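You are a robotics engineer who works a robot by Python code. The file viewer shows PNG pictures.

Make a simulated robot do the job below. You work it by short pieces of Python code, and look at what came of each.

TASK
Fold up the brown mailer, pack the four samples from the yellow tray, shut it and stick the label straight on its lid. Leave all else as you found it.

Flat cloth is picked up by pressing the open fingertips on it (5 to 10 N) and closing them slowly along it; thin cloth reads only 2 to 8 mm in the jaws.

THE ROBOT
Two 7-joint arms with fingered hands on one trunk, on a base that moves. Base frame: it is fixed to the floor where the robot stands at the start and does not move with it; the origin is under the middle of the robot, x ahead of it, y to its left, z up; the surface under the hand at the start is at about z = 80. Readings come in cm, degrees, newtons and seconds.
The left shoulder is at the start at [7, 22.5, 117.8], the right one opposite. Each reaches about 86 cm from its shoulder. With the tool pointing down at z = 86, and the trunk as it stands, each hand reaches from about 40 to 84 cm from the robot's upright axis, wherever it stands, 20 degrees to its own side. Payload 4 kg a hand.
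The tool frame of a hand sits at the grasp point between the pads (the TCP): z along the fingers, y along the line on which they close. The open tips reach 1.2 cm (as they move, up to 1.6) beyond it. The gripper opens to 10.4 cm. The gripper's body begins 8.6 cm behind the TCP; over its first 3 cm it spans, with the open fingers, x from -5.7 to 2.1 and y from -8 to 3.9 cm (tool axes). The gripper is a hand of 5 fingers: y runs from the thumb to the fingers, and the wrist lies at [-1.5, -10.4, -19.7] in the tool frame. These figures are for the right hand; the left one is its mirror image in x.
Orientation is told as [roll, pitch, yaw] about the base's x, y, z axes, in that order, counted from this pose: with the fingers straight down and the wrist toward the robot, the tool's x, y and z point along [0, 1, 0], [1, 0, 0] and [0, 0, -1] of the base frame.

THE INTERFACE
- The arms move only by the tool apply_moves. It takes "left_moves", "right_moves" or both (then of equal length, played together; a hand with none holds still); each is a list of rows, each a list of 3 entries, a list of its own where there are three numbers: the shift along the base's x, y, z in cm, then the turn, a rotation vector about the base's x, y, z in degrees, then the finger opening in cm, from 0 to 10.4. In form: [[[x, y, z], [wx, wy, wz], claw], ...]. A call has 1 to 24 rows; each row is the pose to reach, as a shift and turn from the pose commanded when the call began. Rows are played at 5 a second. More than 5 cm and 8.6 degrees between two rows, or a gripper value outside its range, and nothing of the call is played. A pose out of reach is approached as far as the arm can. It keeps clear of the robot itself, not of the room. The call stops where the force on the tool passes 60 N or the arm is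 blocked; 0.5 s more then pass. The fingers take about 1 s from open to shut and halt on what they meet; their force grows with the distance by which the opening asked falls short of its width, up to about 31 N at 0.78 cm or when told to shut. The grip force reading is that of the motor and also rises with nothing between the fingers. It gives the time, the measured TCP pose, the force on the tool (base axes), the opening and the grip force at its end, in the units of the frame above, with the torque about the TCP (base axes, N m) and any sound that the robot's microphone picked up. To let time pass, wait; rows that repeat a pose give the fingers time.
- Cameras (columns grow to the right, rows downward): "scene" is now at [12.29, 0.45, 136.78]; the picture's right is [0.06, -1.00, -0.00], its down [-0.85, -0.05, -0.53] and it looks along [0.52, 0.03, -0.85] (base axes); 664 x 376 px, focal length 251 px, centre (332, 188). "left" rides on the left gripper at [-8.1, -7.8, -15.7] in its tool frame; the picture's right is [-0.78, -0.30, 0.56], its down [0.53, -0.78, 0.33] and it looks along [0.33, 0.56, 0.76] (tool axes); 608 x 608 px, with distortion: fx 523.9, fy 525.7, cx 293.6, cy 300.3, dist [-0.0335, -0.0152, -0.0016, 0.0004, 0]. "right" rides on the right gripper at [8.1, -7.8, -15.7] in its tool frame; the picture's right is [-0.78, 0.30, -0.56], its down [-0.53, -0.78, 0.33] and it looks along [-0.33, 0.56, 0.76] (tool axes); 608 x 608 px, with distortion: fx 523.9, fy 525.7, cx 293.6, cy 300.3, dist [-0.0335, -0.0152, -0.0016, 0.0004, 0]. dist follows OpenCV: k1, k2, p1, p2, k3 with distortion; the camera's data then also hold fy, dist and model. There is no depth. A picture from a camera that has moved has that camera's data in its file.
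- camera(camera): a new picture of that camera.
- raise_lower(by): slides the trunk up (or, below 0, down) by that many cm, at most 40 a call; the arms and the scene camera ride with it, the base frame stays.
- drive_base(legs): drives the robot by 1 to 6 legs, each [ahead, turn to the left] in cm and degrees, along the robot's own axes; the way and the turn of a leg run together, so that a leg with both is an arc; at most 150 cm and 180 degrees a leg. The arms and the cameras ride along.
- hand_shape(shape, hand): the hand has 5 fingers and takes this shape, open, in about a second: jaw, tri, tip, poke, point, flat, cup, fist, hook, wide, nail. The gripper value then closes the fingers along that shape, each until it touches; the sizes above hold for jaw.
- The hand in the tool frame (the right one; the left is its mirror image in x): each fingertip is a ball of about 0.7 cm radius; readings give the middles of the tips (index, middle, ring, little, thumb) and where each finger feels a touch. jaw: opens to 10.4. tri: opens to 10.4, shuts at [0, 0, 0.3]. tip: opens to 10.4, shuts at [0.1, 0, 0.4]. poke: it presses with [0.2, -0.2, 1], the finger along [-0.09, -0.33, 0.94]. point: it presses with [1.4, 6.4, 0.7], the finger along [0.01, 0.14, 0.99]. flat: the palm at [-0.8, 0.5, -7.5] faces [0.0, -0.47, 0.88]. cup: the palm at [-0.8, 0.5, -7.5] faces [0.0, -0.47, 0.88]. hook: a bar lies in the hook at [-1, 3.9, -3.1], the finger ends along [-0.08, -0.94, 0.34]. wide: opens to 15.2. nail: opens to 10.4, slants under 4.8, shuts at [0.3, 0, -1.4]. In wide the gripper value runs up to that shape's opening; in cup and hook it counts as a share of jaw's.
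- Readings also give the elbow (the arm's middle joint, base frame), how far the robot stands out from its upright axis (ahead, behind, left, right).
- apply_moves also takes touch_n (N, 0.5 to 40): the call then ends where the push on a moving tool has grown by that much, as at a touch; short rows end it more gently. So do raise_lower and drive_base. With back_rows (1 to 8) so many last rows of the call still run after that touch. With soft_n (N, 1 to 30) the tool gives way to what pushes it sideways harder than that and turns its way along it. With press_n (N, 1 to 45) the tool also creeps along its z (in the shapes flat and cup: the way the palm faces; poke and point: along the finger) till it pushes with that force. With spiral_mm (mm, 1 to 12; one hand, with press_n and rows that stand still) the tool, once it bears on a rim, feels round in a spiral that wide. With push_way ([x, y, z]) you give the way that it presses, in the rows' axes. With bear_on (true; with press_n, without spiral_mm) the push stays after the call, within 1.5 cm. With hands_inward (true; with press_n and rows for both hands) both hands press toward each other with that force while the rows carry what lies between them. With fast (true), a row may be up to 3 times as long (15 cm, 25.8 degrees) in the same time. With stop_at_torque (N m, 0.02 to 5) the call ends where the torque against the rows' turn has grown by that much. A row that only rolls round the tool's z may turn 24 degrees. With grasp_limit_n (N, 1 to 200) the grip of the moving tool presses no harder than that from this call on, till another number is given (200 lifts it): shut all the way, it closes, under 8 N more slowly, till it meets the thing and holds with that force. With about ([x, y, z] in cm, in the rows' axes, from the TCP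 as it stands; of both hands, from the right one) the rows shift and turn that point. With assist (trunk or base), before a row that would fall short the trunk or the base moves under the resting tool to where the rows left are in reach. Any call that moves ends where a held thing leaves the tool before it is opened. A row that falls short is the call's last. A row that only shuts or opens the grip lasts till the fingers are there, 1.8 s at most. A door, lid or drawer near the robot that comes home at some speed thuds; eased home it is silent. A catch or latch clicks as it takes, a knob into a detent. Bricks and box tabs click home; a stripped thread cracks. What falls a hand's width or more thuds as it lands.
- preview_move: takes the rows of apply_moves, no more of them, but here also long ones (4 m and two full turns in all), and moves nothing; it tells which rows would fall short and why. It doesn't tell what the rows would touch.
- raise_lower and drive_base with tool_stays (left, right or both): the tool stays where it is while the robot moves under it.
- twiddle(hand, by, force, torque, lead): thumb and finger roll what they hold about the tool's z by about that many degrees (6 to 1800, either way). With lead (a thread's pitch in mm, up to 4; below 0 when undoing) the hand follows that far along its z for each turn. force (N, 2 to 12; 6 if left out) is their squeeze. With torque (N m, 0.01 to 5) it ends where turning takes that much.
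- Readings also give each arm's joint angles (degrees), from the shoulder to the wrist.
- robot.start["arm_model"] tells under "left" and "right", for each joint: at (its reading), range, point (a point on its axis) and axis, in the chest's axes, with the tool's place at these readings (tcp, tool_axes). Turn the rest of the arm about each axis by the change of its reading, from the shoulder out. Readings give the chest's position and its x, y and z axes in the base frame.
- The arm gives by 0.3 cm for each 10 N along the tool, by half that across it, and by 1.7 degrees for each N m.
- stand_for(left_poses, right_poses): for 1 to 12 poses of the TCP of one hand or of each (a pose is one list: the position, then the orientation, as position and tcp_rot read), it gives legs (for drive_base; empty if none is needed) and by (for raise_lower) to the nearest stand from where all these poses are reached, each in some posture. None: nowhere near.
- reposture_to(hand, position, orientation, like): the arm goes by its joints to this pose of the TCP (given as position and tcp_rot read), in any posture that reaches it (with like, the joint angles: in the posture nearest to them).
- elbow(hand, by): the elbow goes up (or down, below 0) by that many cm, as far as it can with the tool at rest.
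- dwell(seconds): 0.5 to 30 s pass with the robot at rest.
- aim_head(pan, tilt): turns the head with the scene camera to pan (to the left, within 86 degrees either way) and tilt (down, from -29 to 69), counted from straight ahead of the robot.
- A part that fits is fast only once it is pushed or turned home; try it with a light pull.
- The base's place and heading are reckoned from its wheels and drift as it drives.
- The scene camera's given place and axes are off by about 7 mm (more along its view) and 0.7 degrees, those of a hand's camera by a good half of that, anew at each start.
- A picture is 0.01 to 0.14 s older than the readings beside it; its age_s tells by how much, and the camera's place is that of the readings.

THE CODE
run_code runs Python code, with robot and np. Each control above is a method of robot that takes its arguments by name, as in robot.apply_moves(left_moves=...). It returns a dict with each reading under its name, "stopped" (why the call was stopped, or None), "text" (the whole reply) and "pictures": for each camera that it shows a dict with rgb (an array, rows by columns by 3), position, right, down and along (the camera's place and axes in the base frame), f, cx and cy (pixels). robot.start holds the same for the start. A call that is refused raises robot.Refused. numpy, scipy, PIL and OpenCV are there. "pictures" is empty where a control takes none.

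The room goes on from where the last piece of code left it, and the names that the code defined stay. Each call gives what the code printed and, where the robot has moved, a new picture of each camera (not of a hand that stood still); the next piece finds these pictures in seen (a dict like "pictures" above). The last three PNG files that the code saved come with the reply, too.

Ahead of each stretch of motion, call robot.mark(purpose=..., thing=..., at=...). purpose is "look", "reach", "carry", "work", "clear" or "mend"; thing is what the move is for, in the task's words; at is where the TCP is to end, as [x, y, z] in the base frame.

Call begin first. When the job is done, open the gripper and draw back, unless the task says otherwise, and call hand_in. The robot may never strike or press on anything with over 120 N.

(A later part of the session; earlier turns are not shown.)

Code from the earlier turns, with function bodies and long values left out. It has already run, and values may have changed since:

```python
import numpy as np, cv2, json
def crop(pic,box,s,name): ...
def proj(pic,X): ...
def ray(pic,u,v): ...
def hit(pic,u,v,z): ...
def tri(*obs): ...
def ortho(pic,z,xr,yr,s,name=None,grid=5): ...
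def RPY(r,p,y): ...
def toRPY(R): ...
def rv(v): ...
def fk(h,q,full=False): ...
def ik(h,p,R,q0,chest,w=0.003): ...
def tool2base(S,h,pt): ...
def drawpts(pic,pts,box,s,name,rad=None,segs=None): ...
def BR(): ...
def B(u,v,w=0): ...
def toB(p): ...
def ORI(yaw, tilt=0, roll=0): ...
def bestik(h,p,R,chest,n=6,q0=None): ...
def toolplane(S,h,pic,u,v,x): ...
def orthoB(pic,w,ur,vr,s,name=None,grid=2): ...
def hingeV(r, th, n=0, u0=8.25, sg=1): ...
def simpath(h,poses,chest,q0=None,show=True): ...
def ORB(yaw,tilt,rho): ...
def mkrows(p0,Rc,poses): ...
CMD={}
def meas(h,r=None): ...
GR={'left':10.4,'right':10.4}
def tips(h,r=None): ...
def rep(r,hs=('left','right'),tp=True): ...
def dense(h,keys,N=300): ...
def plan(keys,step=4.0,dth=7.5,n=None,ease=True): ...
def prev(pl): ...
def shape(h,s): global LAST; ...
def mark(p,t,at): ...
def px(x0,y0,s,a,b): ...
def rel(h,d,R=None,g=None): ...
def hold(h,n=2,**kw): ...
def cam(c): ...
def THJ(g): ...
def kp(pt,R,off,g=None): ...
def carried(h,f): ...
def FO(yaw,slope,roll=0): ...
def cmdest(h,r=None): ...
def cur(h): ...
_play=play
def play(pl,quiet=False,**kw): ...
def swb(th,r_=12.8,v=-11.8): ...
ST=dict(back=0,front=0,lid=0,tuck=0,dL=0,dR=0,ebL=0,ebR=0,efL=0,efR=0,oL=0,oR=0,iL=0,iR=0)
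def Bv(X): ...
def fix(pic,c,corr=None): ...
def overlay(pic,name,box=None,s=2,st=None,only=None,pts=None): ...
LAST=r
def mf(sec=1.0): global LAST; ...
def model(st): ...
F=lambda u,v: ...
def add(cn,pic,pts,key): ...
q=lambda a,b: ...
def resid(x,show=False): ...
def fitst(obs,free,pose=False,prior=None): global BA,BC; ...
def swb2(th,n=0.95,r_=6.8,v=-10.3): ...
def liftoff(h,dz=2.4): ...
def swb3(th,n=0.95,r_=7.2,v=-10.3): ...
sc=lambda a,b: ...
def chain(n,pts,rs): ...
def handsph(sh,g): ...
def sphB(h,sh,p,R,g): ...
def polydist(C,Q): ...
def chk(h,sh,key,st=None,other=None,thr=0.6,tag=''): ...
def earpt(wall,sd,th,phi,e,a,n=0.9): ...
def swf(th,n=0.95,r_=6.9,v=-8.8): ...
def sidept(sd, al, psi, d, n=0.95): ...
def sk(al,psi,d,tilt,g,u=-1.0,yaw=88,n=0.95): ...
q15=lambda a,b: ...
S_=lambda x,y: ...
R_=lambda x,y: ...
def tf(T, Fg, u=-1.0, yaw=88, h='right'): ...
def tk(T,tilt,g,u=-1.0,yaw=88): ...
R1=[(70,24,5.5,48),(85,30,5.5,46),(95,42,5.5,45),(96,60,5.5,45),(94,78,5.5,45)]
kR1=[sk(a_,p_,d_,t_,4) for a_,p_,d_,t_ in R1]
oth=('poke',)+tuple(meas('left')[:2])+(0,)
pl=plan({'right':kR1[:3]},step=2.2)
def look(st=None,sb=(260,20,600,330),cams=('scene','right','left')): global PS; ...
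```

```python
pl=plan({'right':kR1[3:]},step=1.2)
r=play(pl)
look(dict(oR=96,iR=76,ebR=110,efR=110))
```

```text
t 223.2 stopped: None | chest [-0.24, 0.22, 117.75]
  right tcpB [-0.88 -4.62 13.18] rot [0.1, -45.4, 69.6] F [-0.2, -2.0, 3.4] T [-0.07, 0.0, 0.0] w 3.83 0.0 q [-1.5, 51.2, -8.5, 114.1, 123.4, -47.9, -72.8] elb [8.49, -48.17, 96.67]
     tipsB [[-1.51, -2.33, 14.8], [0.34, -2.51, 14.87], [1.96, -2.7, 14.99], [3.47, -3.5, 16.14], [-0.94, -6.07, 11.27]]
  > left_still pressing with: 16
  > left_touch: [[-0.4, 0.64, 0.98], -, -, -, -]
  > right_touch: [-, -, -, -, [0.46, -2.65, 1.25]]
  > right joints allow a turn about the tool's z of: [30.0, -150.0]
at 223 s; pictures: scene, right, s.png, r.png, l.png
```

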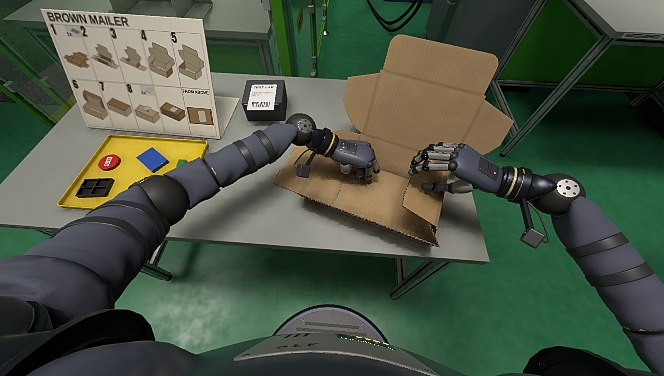

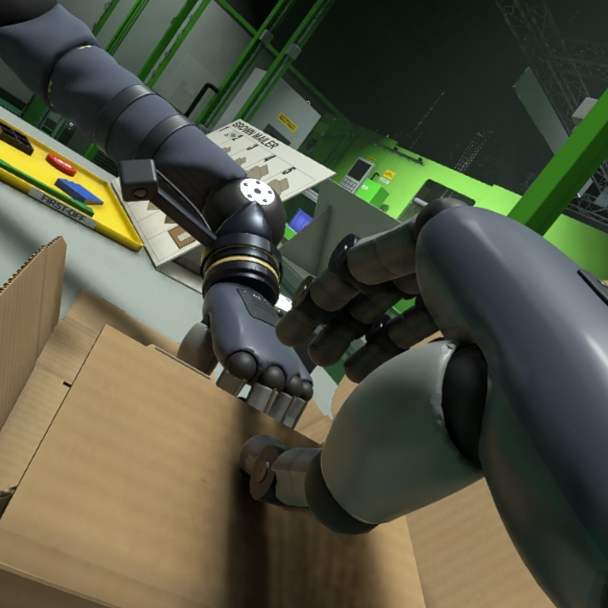

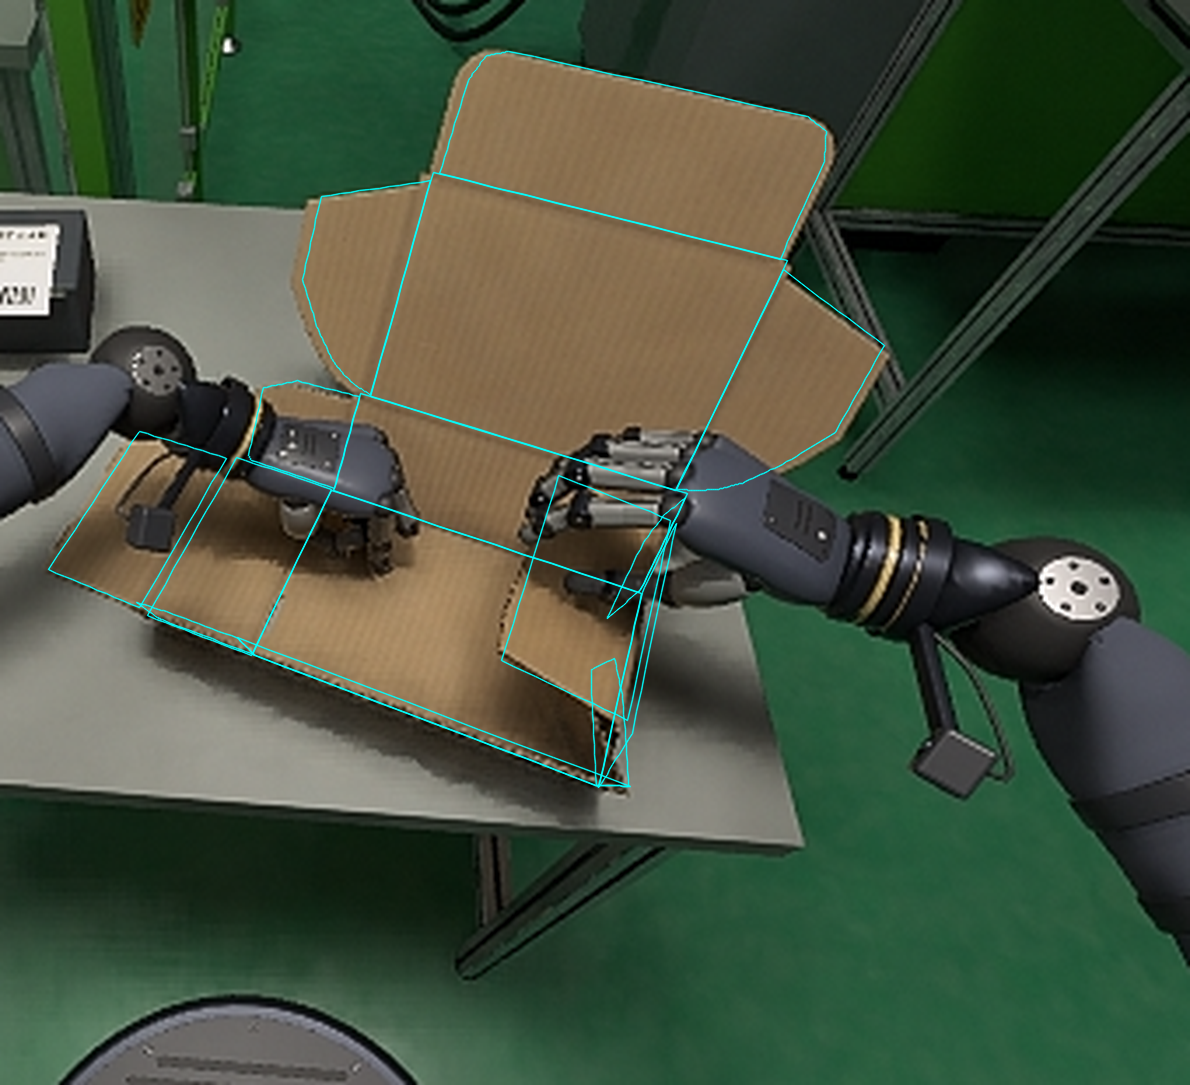

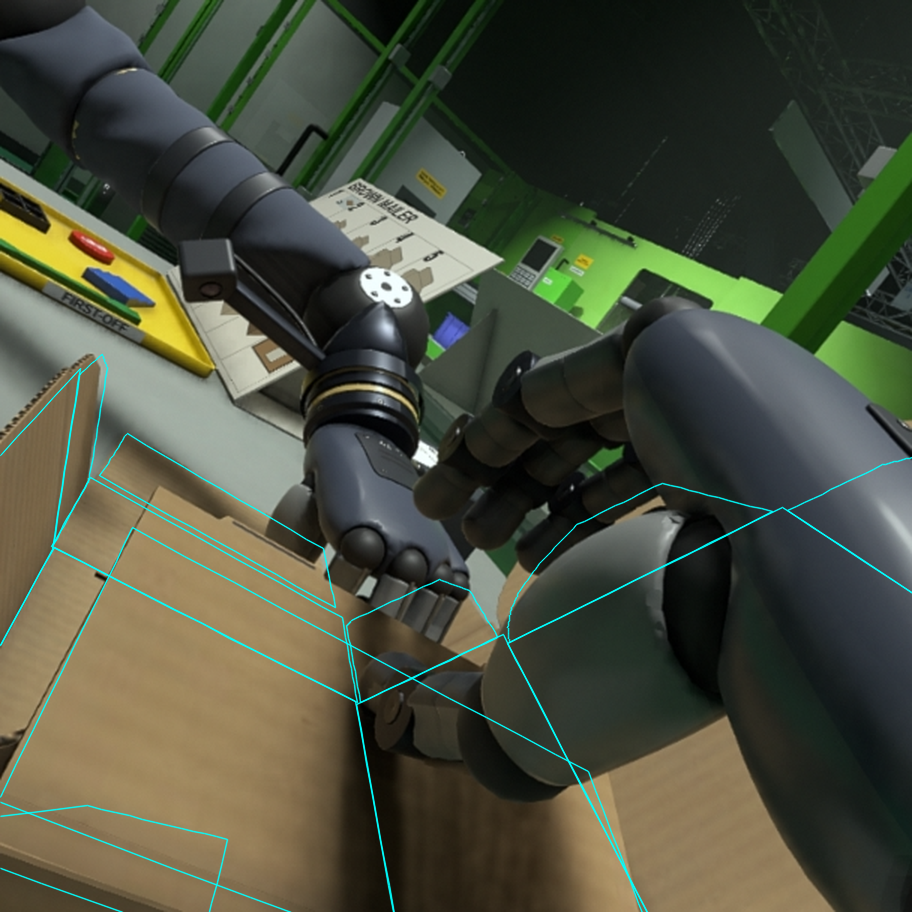

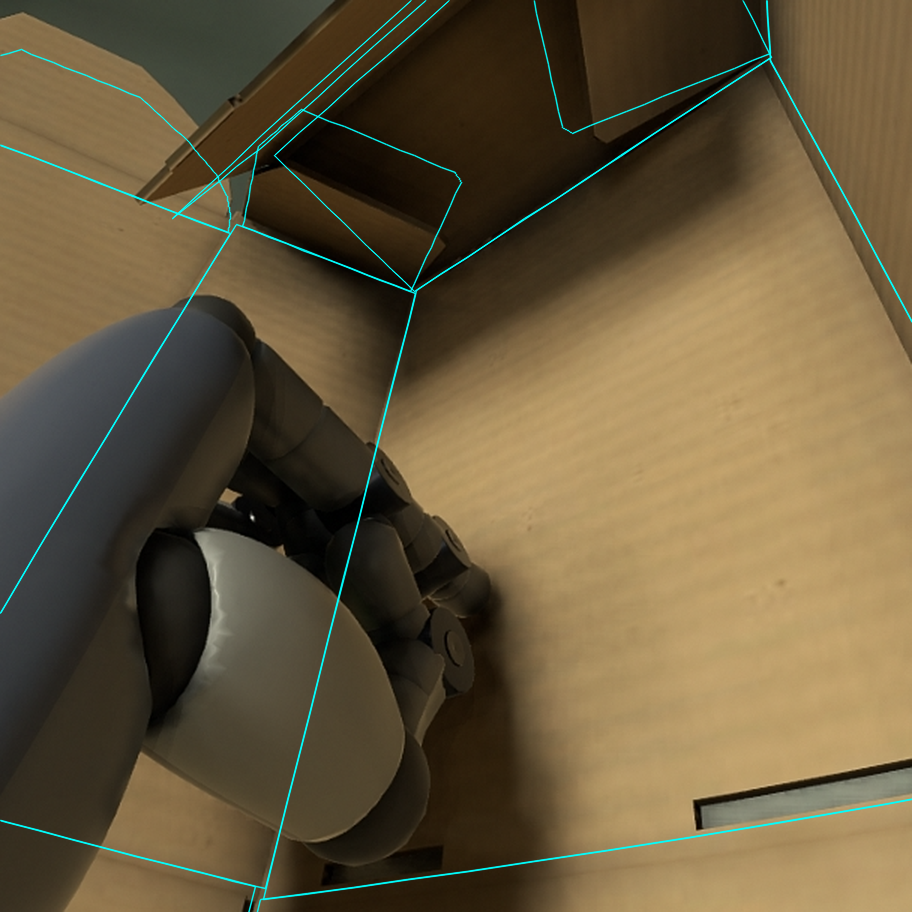

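```python
M=model(ST)
for k in ['dL','dR','tuck','lid']:
    print(k, np.round(M[k],2).tolist())
crop(PS['scene'],(340,25,520,255),5,'s.png')
crop(PS['left'],(0,0,608,304),2.2,'l.png')
```

```text
dL [[12.46, 11.55, 7.57], [12.61, 12.75, 7.83], [12.9, 14.05, 8.35], [13.35, 15.25, 9.13], [14.33, 16.95, 10.88], [15.8, 18.85, 13.49], [18.65, 18.85, 18.54], [19.97, 11.55, 20.9]]
dR [[12.46, -11.55, 7.57], [12.55, -12.75, 7.86], [12.79, -14.05, 8.41], [13.18, -15.24, 9.23], [14.08, -16.94, 11.02], [15.47, -18.84, 13.68], [18.31, -18.84, 18.73], [19.97, -11.55, 20.9]]
tuck [[20.24, 11.1, 21.37], [22.99, 10.95, 26.25], [23.73, 10.3, 27.56], [23.97, 9.0, 28.0], [23.97, -9.0, 28.0], [23.73, -10.3, 27.56], [22.99, -10.95, 26.25], [20.24, -11.1, 21.37]]
lid [[12.41, 11.55, 7.48], [20.24, 11.55, 21.37], [20.24, -11.55, 21.37], [12.41, -11.55, 7.48]]
at 223 s; pictures: s.png, l.png
```

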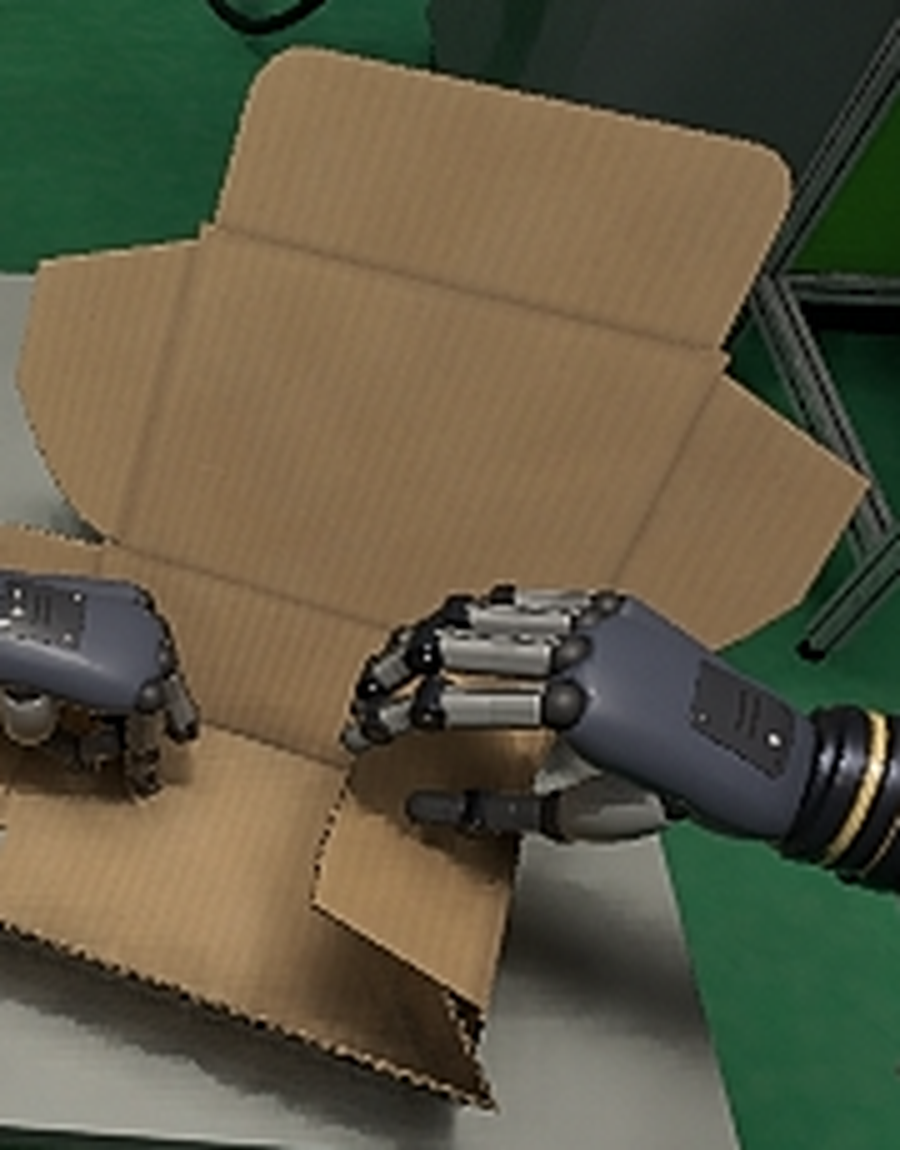

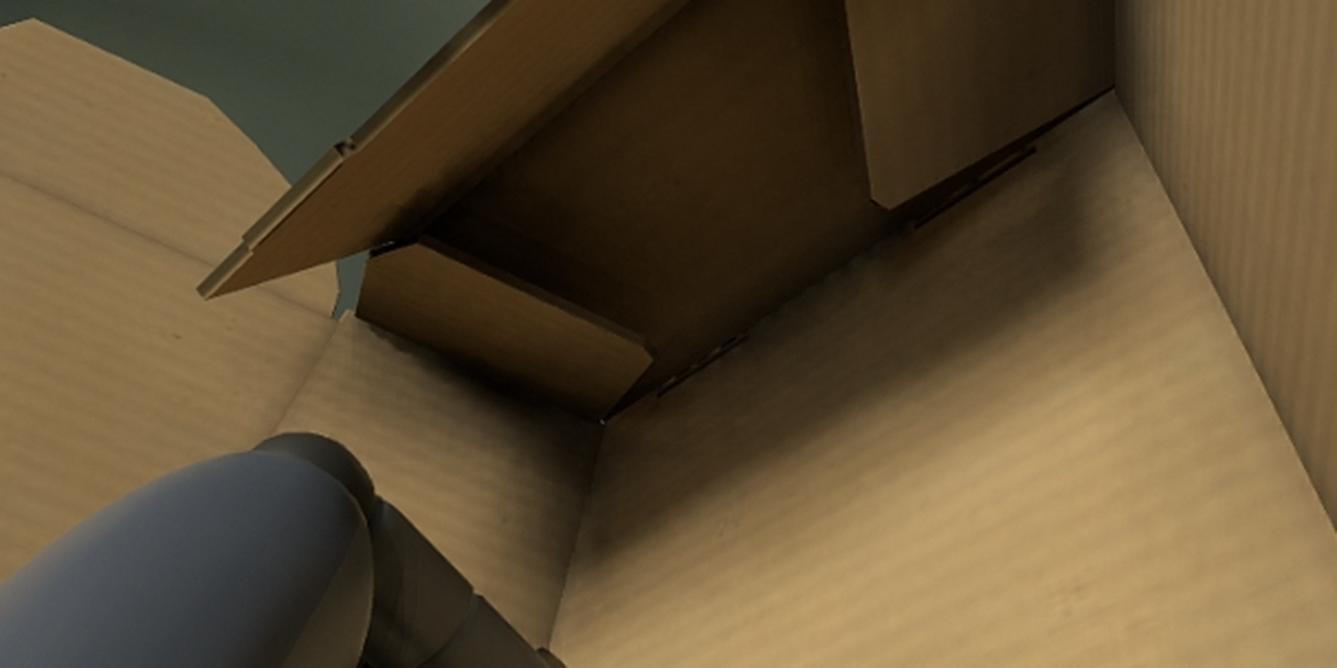

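```python
S_=lambda x,y:(340+x/5,25+y/5)
L_=lambda x,y:(x/2.2,y/2.2)
ps,pl_,pr=PS['scene'],PS['left'],PS['right']
ST.update(oR=97,iR=70,ebR=128,efR=115)
obs=[('scene',ps,('front',2),S_(495,1108)),('scene',ps,('iR',2),S_(312,902)),('scene',ps,('iR',3),S_(478,1010)),
('scene',ps,('dR',6),S_(868,485)),('scene',ps,('dL',6),S_(40,264)),('scene',ps,('lid',1),S_(203,226)),('scene',ps,('lid',2),S_(727,353)),
('left',pl_,('iR',1),L_(207,299)),('left',pl_,('ebR',4),L_(642,345)),('left',pl_,('ebR',3),L_(420,243)),('left',pl_,('efR',4),L_(872,197)),('left',pl_,('dR',6),L_(35,18)),
('right',pr,('iR',2),(157/1.5,488/1.5))]
fitst(obs,['front','back','lid','oR','iR','efR','ebR'],pose=False)
print(ST)
look()
```

```text
{'front': np.float64(65.4), 'back': np.float64(62.4), 'lid': np.float64(4.5), 'oR': np.float64(100.7), 'iR': np.float64(63.9), 'efR': np.float64(127.9), 'ebR': np.float64(130.0)} [ 45.63 -12.33  80.  ] -18.81 res 3.6 1.0
{'back': np.float64(62.4), 'front': np.float64(65.4), 'lid': np.float64(4.5), 'tuck': 0, 'dL': 0, 'dR': 3, 'ebL': 0, 'ebR': np.float64(130.0), 'efL': 0, 'efR': np.float64(127.9), 'oL': 0, 'oR': np.float64(100.7), 'iL': 0, 'iR': np.float64(63.9)}
at 223 s; pictures: s.png, r.png, l.png
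```

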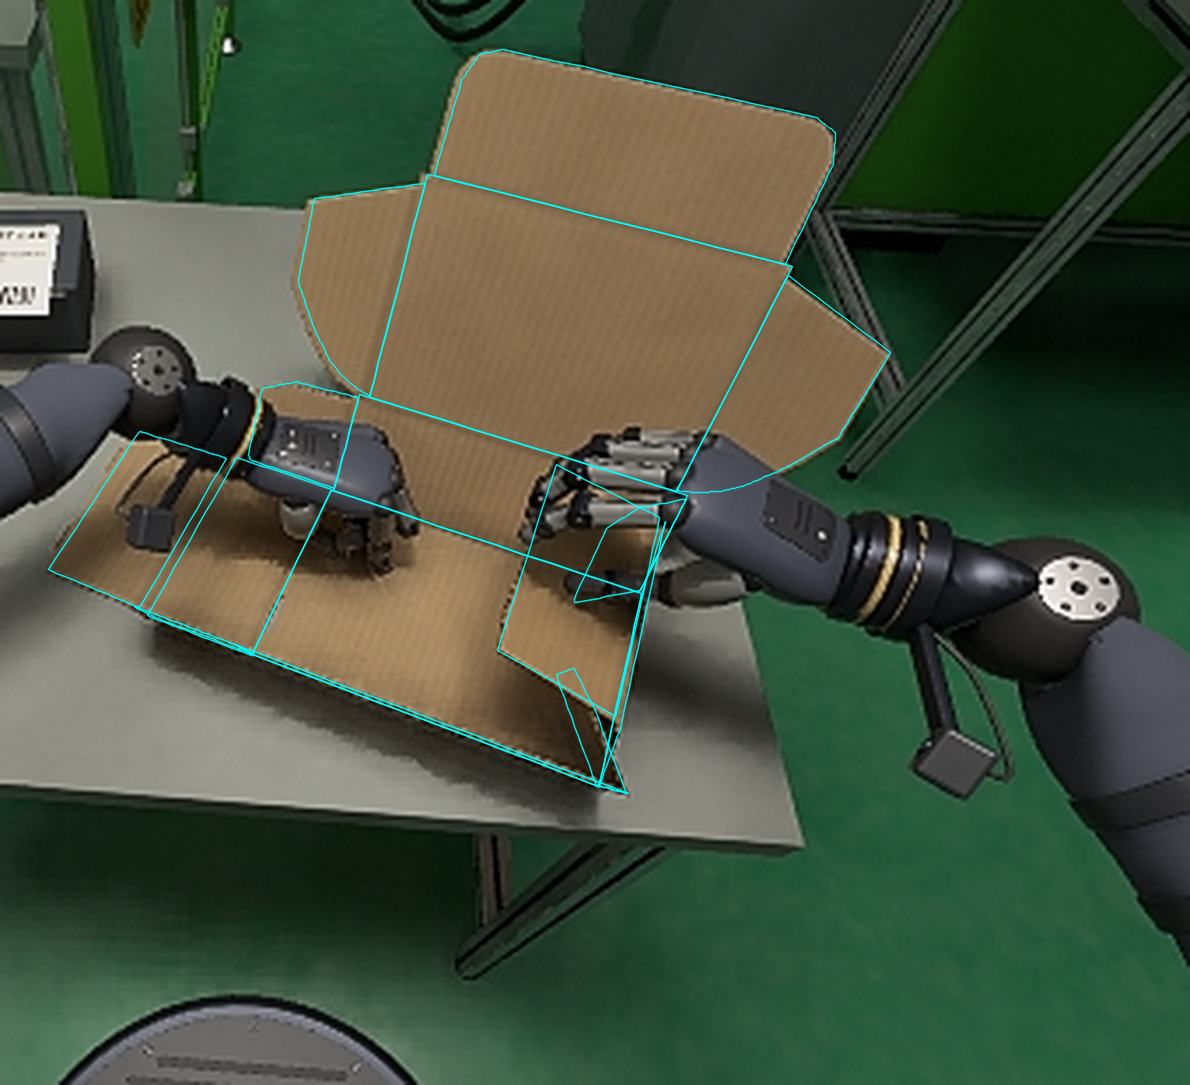

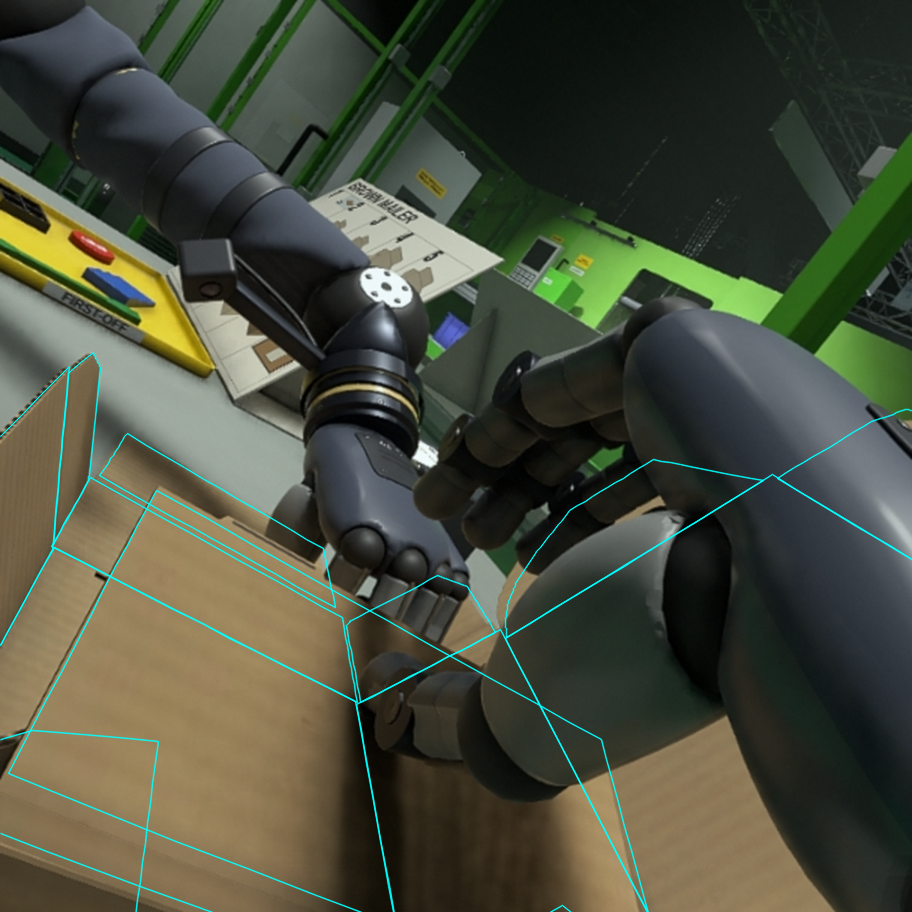

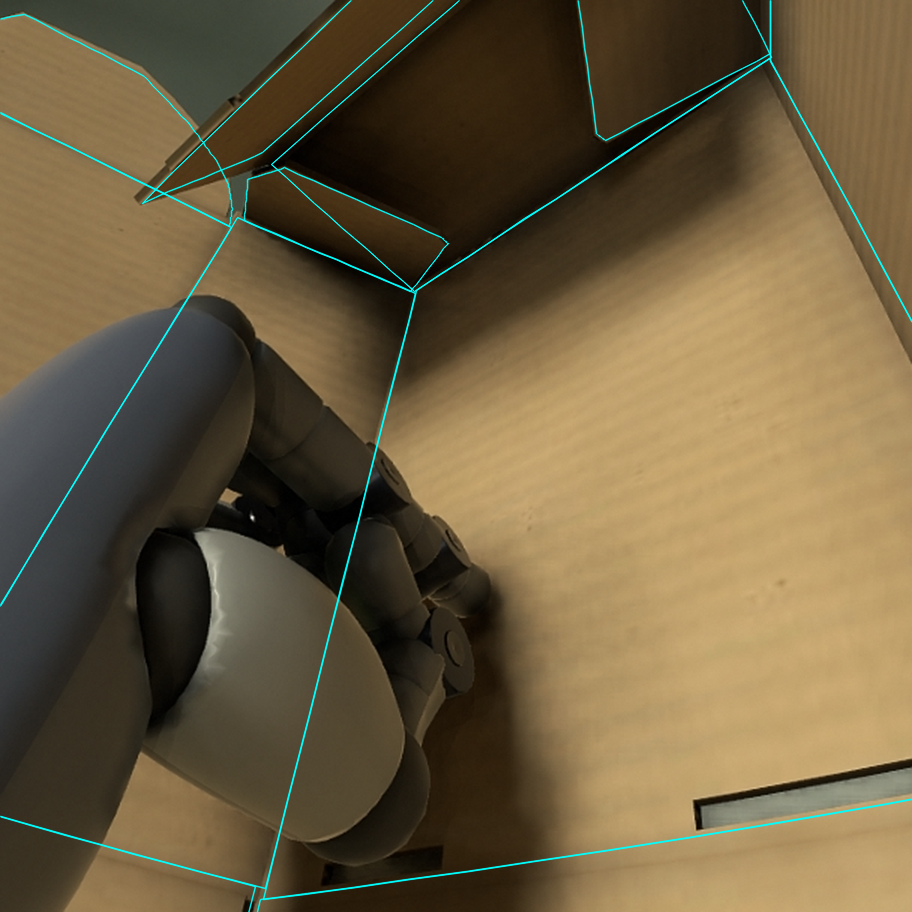

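```python
kR2=[tk(sidept(-1,95,58,4.2),45,4.2),tk(sidept(-1,91,48,1.6),46,5.0),tk((-13.5,8.9),47,6.0),tf((-13.55,6.5),sidept(-1,90,60,6.0))]
sts=[(95,58),(91,48),(90,47),(90,60)]
for k,(a_,p_) in zip(kR2,sts):
    print(np.round(toB(k[0]),2),np.round(np.degrees(np.arccos(-k[1][2,2])),1),round(k[2],2)); chk('right','jaw',k,dict(oR=a_,iR=p_,ebR=95,efR=95),other=oth,tag=str((a_,p_)))
pl=plan({'right':kR2},step=1.8); prev(pl)
```

```text
[-0.94 -6.32 14.22] 45.0 4.2
(95, 58) iR/thtip 0.3
[-0.93 -9.5  13.64] 46.0 5.0
(91, 48) iR/thtip 0.2
[ -0.92 -11.17  11.76] 47.0 6.0
(90, 47) oR/thtip 0.2; iR/idxtip 0.2; iR/midtip 0.2
[ -0.9  -10.78  10.05] 48.8 7.63
(90, 60) oR/thtip 0.2; iR/idxtip 0.4; iR/midtip 0.3
7 rows; every row is in reach
at 223 s; pictures: scene
```

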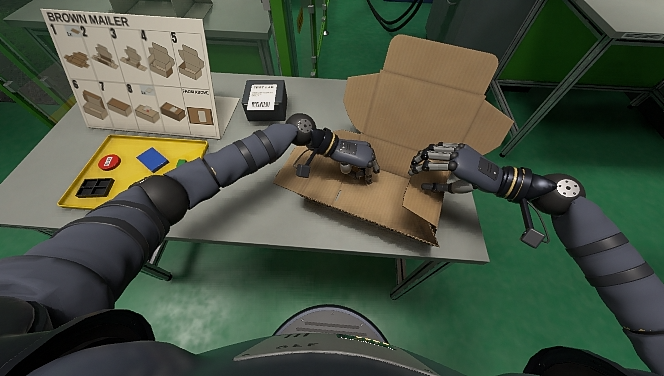

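```python
print(type(pl), {k:(type(v),len(v)) for k,v in pl.items()} if isinstance(pl,dict) else len(pl))
print(pl['right'][0] if isinstance(pl,dict) else pl[0])
import dis
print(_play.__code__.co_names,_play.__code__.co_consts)
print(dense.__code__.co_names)
print(CMD['right'][0] if 'right' in CMD else None, GR)
```

```text
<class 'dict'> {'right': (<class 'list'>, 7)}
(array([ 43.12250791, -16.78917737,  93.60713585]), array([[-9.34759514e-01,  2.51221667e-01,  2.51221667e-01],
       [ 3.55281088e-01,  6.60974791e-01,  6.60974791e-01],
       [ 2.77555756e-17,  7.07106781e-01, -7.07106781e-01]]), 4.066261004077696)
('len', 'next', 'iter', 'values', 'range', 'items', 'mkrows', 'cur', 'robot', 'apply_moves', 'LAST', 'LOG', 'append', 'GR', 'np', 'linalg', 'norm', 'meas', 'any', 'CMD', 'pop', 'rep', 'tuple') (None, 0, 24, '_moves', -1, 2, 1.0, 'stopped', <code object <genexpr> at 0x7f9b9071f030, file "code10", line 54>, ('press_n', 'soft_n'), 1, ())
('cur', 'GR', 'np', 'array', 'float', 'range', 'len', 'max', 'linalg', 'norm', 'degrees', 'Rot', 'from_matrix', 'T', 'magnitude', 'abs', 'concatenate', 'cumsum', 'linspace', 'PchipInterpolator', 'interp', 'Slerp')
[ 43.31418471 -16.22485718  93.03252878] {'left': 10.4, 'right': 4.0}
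at 223 s; pictures: none, as the robot has not moved
```

```python
FGJ=lambda g: np.array([0,0.65+g/2,0.37])
def fkq(Fg,tilt,g,u=-1.0,yaw=88):
    return kp(B(u,Fg[0],Fg[1]),ORI(yaw,tilt),FGJ(g),g)
def tipsof(k):
    p,R,g=k; return np.round(toB(p+R@THJ(g))[1:],2),np.round(toB(p+R@FGJ(g))[1:],2)
rows=[];stq=[]
def addr(k,a_,p_): rows.append(k); stq.append((a_,p_))
# thumb stays on the wall (nominal point slightly deeper as it is deflected)
for a_,p_,t_,g_ in [(99.5,66,42,3.5),(97.5,66,37,2.7),(95.5,66,32,1.9),(93.5,66,27,1.1),(92,66,23,0.5)]:
    addr(tk(sidept(-1,a_,p_,4.8,0.85),t_,g_),a_,p_)
for a_,p_,t_,g_ in [(91.5,66,17,0.5),(91,66,11,1.2),(91,66,8,2.3),(91,66,7,3.5),(91,66,8,4.7),(91,66,10,5.9),(91,66,15,7.0),(91,66,21,7.4),(90.5,66,28,7.4),(90.5,65,35,7.8),(90,64,41,7.8)]:
    addr(fkq(sidept(-1,a_,p_,6.7,0.9),t_,g_),a_,p_)
addr(tf((-13.5,6.6),sidept(-1,90,64,6.7,0.9)),90,64)
for k,(a_,p_) in zip(rows,stq):
    print(np.round(toB(k[0]),2),round(k[2],2),tipsof(k),end=' '); chk('right','jaw',k,dict(oR=a_,iR=p_,ebR=95,efR=95),other=oth,tag=str((a_,p_)))
prev({'right':rows})
```

```text
[-0.94 -4.59 13.  ] 3.5 (array([-6.23, 11.19]), array([-2.56, 14.33])) (99.5, 66) iR/thtip 0.2
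[-0.95 -5.15 12.83] 2.7 (array([-6.62, 11.4 ]), array([-3.33, 13.73])) (97.5, 66) iR/thtip 0.1
[-0.96 -5.76 12.68] 1.9 (array([-7.01, 11.61]), array([-4.21, 13.22])) (95.5, 66) iR/thtip 0.1
[-0.97 -6.43 12.58] 1.1 (array([-7.41, 11.79]), array([-5.19, 12.79])) (93.5, 66) iR/thtip 0.1; iR/idxtip 0.4; iR/midtip 0.4
[-0.97 -6.96 12.52] 0.5 (array([-7.71, 11.93]), array([-5.98, 12.53])) (92, 66) iR/thtip 0.1; iR/idxtip 0.2; iR/midtip 0.1; iR/ringtip 0.5
[-1.03 -7.05 12.83] 0.5 (array([-7.86, 12.32]), array([-6.08, 12.74])) (91.5, 66) iR/thtip 0.5; iR/idxtip 0.3; iR/midtip 0.3
[-1.05 -7.49 12.92] 1.2 (array([-8.69, 12.43]), array([-6.19, 12.8 ])) (91, 66) iR/idxtip 0.3; iR/midtip 0.3
[-1.06 -8.02 12.91] 2.3 (array([-9.8 , 12.41]), array([-6.19, 12.8 ])) (91, 66) iR/idxtip 0.3; iR/midtip 0.3
[-1.08 -8.62 12.87] 3.5 (array([-11.  ,  12.33]), array([-6.19, 12.8 ])) (91, 66) iR/idxtip 0.3; iR/midtip 0.3
[-1.11 -9.21 12.75] 4.7 (array([-12.17,  12.08]), array([-6.19, 12.8 ])) (91, 66) iR/idxtip 0.3; iR/midtip 0.3
[-1.13 -9.8  12.54] 5.9 (array([-13.33,  11.66]), array([-6.19, 12.8 ])) (91, 66) iR/idxtip 0.3; iR/midtip 0.3
[ -1.14 -10.29  12.08] 7.0 (array([-14.26,  10.76]), array([-6.19, 12.8 ])) (91, 66) iR/idxtip 0.3; iR/midtip 0.3
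[ -1.15 -10.38  11.58] 7.4 (array([-14.38,   9.78]), array([-6.19, 12.8 ])) (91, 66) iR/idxtip 0.3; iR/midtip 0.3
[ -1.14 -10.31  11.14] 7.4 (array([-14.06,   8.86]), array([-6.3 , 12.85])) (90.5, 66) iR/idxtip 0.3; iR/midtip 0.3
[ -1.14 -10.3   10.65] 7.8 (array([-13.91,   7.82]), array([-6.37, 12.96])) (90.5, 65) iR/idxtip 0.3; iR/midtip 0.3
[ -1.13 -10.22  10.41] 7.8 (array([-13.51,   7.22]), array([-6.55, 13.11])) (90, 64) oR/th 0.5; oR/thtip 0.2; iR/idxtip 0.3; iR/midtip 0.3
[ -0.89 -10.28  10.08] 8.11 (array([-13.5,   6.6]), array([-6.65, 13.09])) (90, 64) oR/th 0.5; oR/thtip 0.2; iR/idxtip 0.3; iR/midtip 0.3
17 rows; every row is in reach
at 223 s; pictures: scene
```

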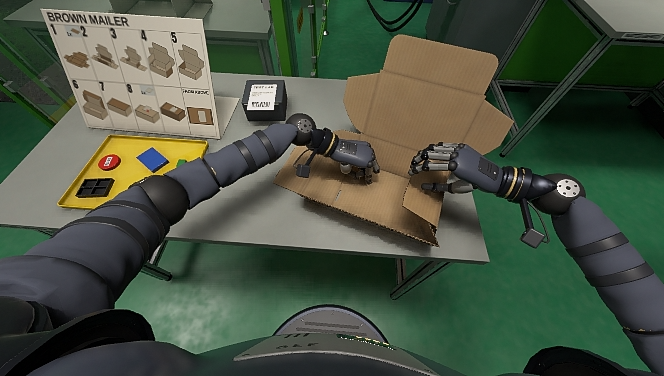

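```python
rows[-1]=fkq(sidept(-1,90,64,6.7,0.9),44,8.15); print(tipsof(rows[-1]))
mark('work','brown mailer: embrace right side wall for rolling it over',rows[-1][0])
r=play({'right':rows})
ST.update(oR=90,iR=64,ebR=100,efR=100)
look()
```

```text
(array([-13.45,   6.62]), array([-6.55, 13.11]))
t 227.3 stopped: None | chest [-0.26, 0.2, 117.76]
  right tcpB [ -1.2  -10.41  10.21] rot [0.1, -44.1, 69.4] F [-2.3, -2.0, -0.9] T [-0.03, 0.05, -0.01] w 8.42 17.0 q [-11.6, 57.3, -3.2, 109.5, 135.6, -51.4, -86.9] elb [5.17, -50.37, 100.05]
     tipsB [[-1.7, -6.76, 13.26], [0.01, -6.45, 13.6], [1.65, -7.17, 13.41], [2.99, -8.29, 14.22], [-1.29, -13.74, 6.62]]
  > left_still pressing with: 16
  > left_touch: [[-0.42, 0.58, 0.89], -, -, -, -]
  > right_touch: [[0.66, 4.59, 0.99], -, -, -, [-0.03, -4.38, 0.68]]
  > right joints allow a turn about the tool's z of: [70.0, -140.0]
at 228 s; pictures: scene, right, s.png, r.png, l.png
```

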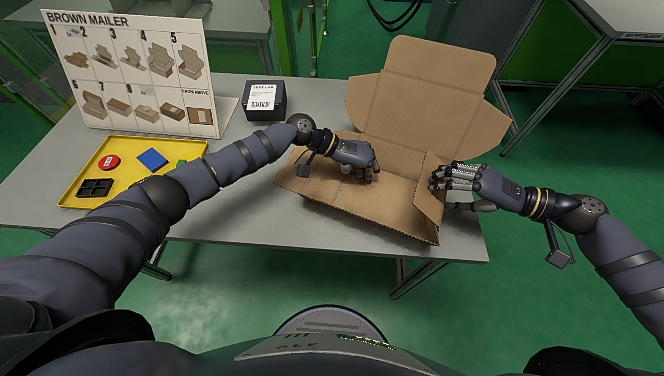

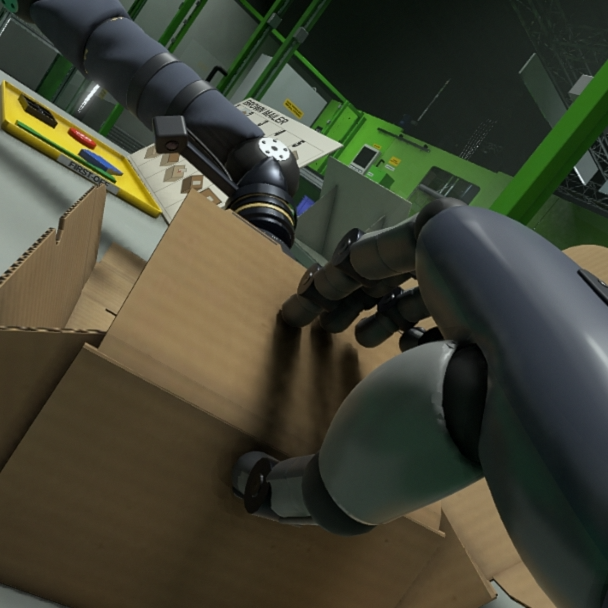

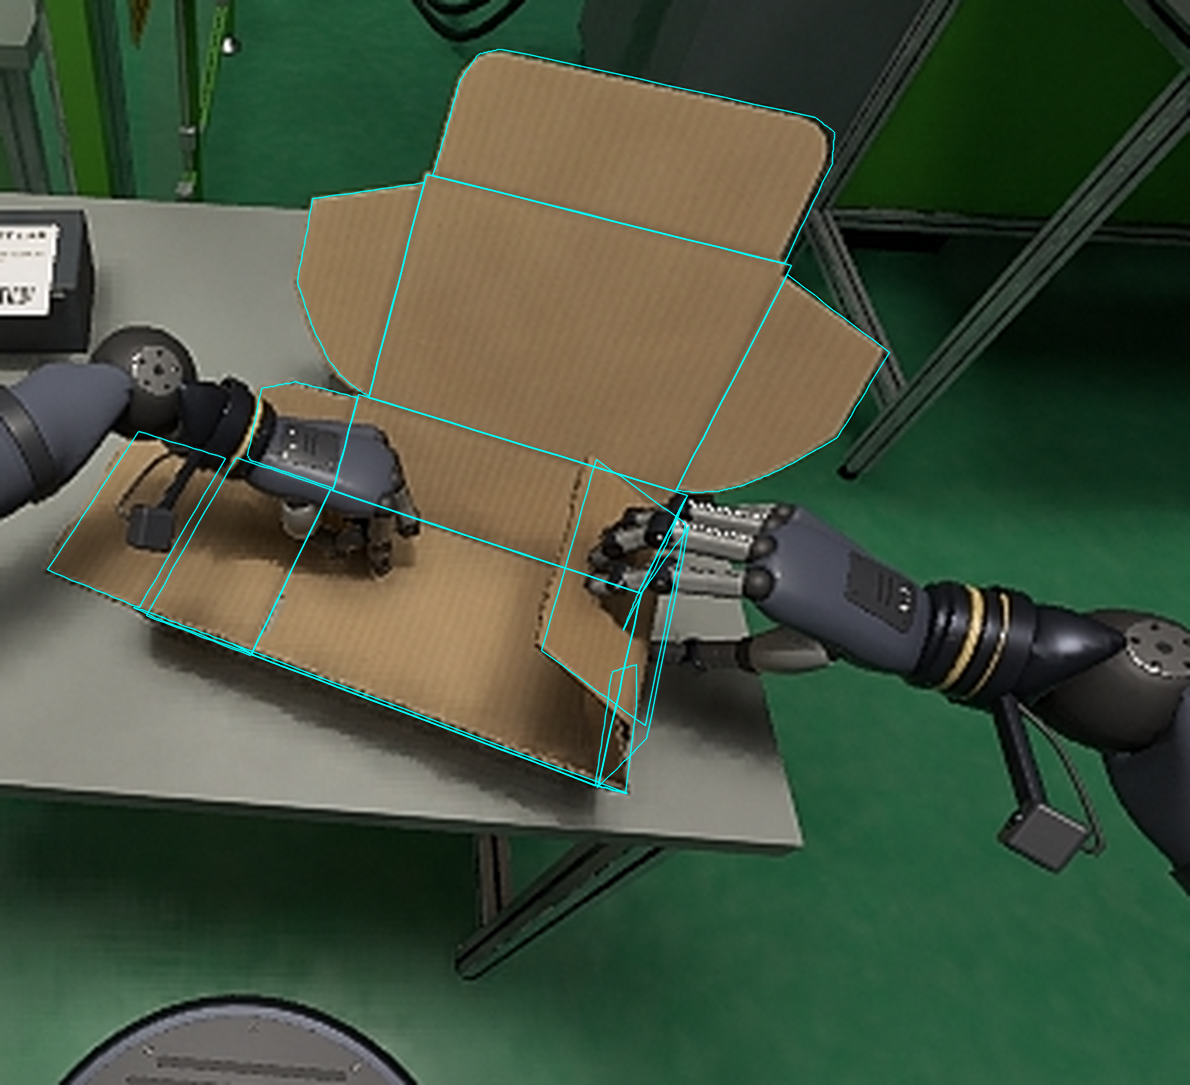

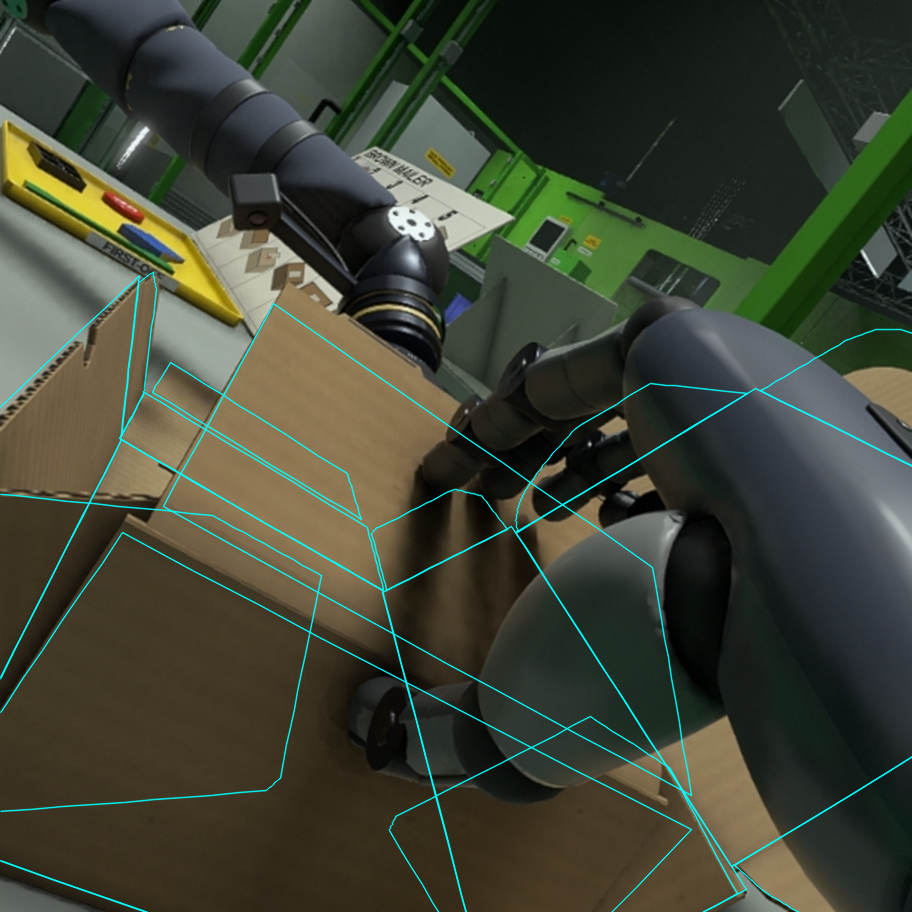

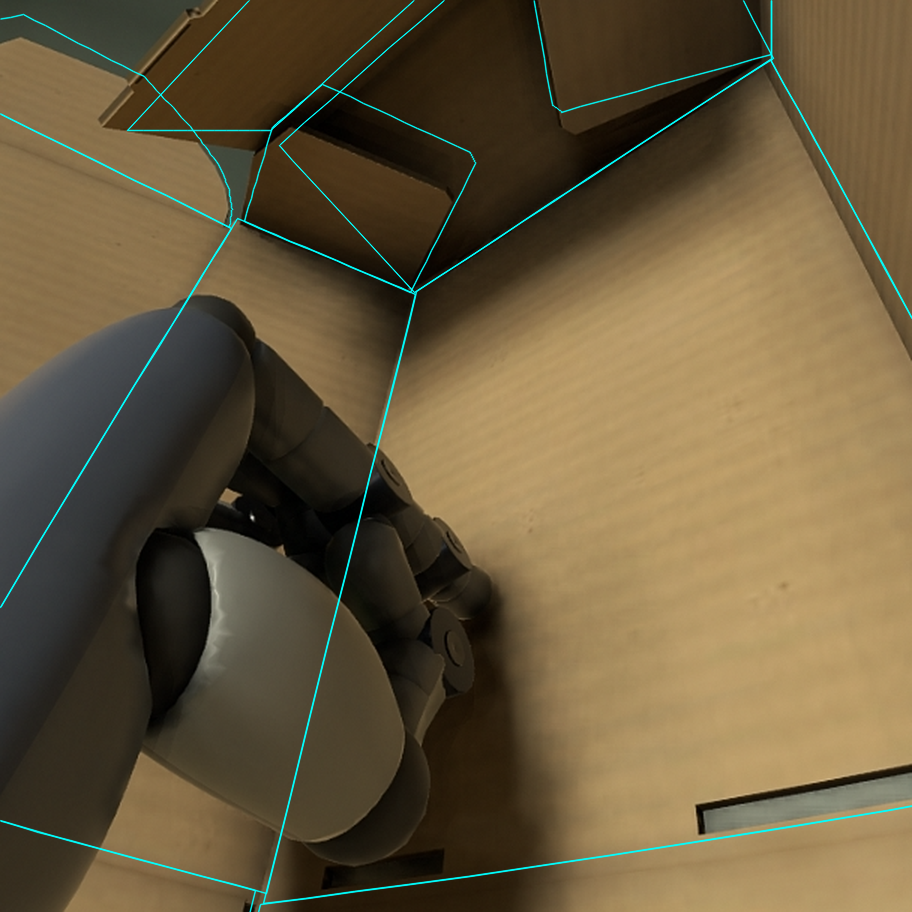

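```python
crop(PS['right'],(0,280,200,440),6,'r.png')
crop(PS['left'],(40,0,540,220),2.6,'l.png')
crop(PS['scene'],(400,140,480,260),9,'s.png')
_=mf(0.5)
```

```text
['left_mean force: [0.53, 2.73, 15.79]', 'left_touch: [[-0.41, 0.67, 0.94], -, -, -, -]', 'right_mean force: [-0.66, -1.69, 0.53]', 'right_touch: [[0.9, 3.51, 1.15], [-0.71, 3.56, 1.17], -, -, [0.05, -2.85, 0.79]]']
at 228 s; pictures: scene, right, r.png, l.png, s.png
```

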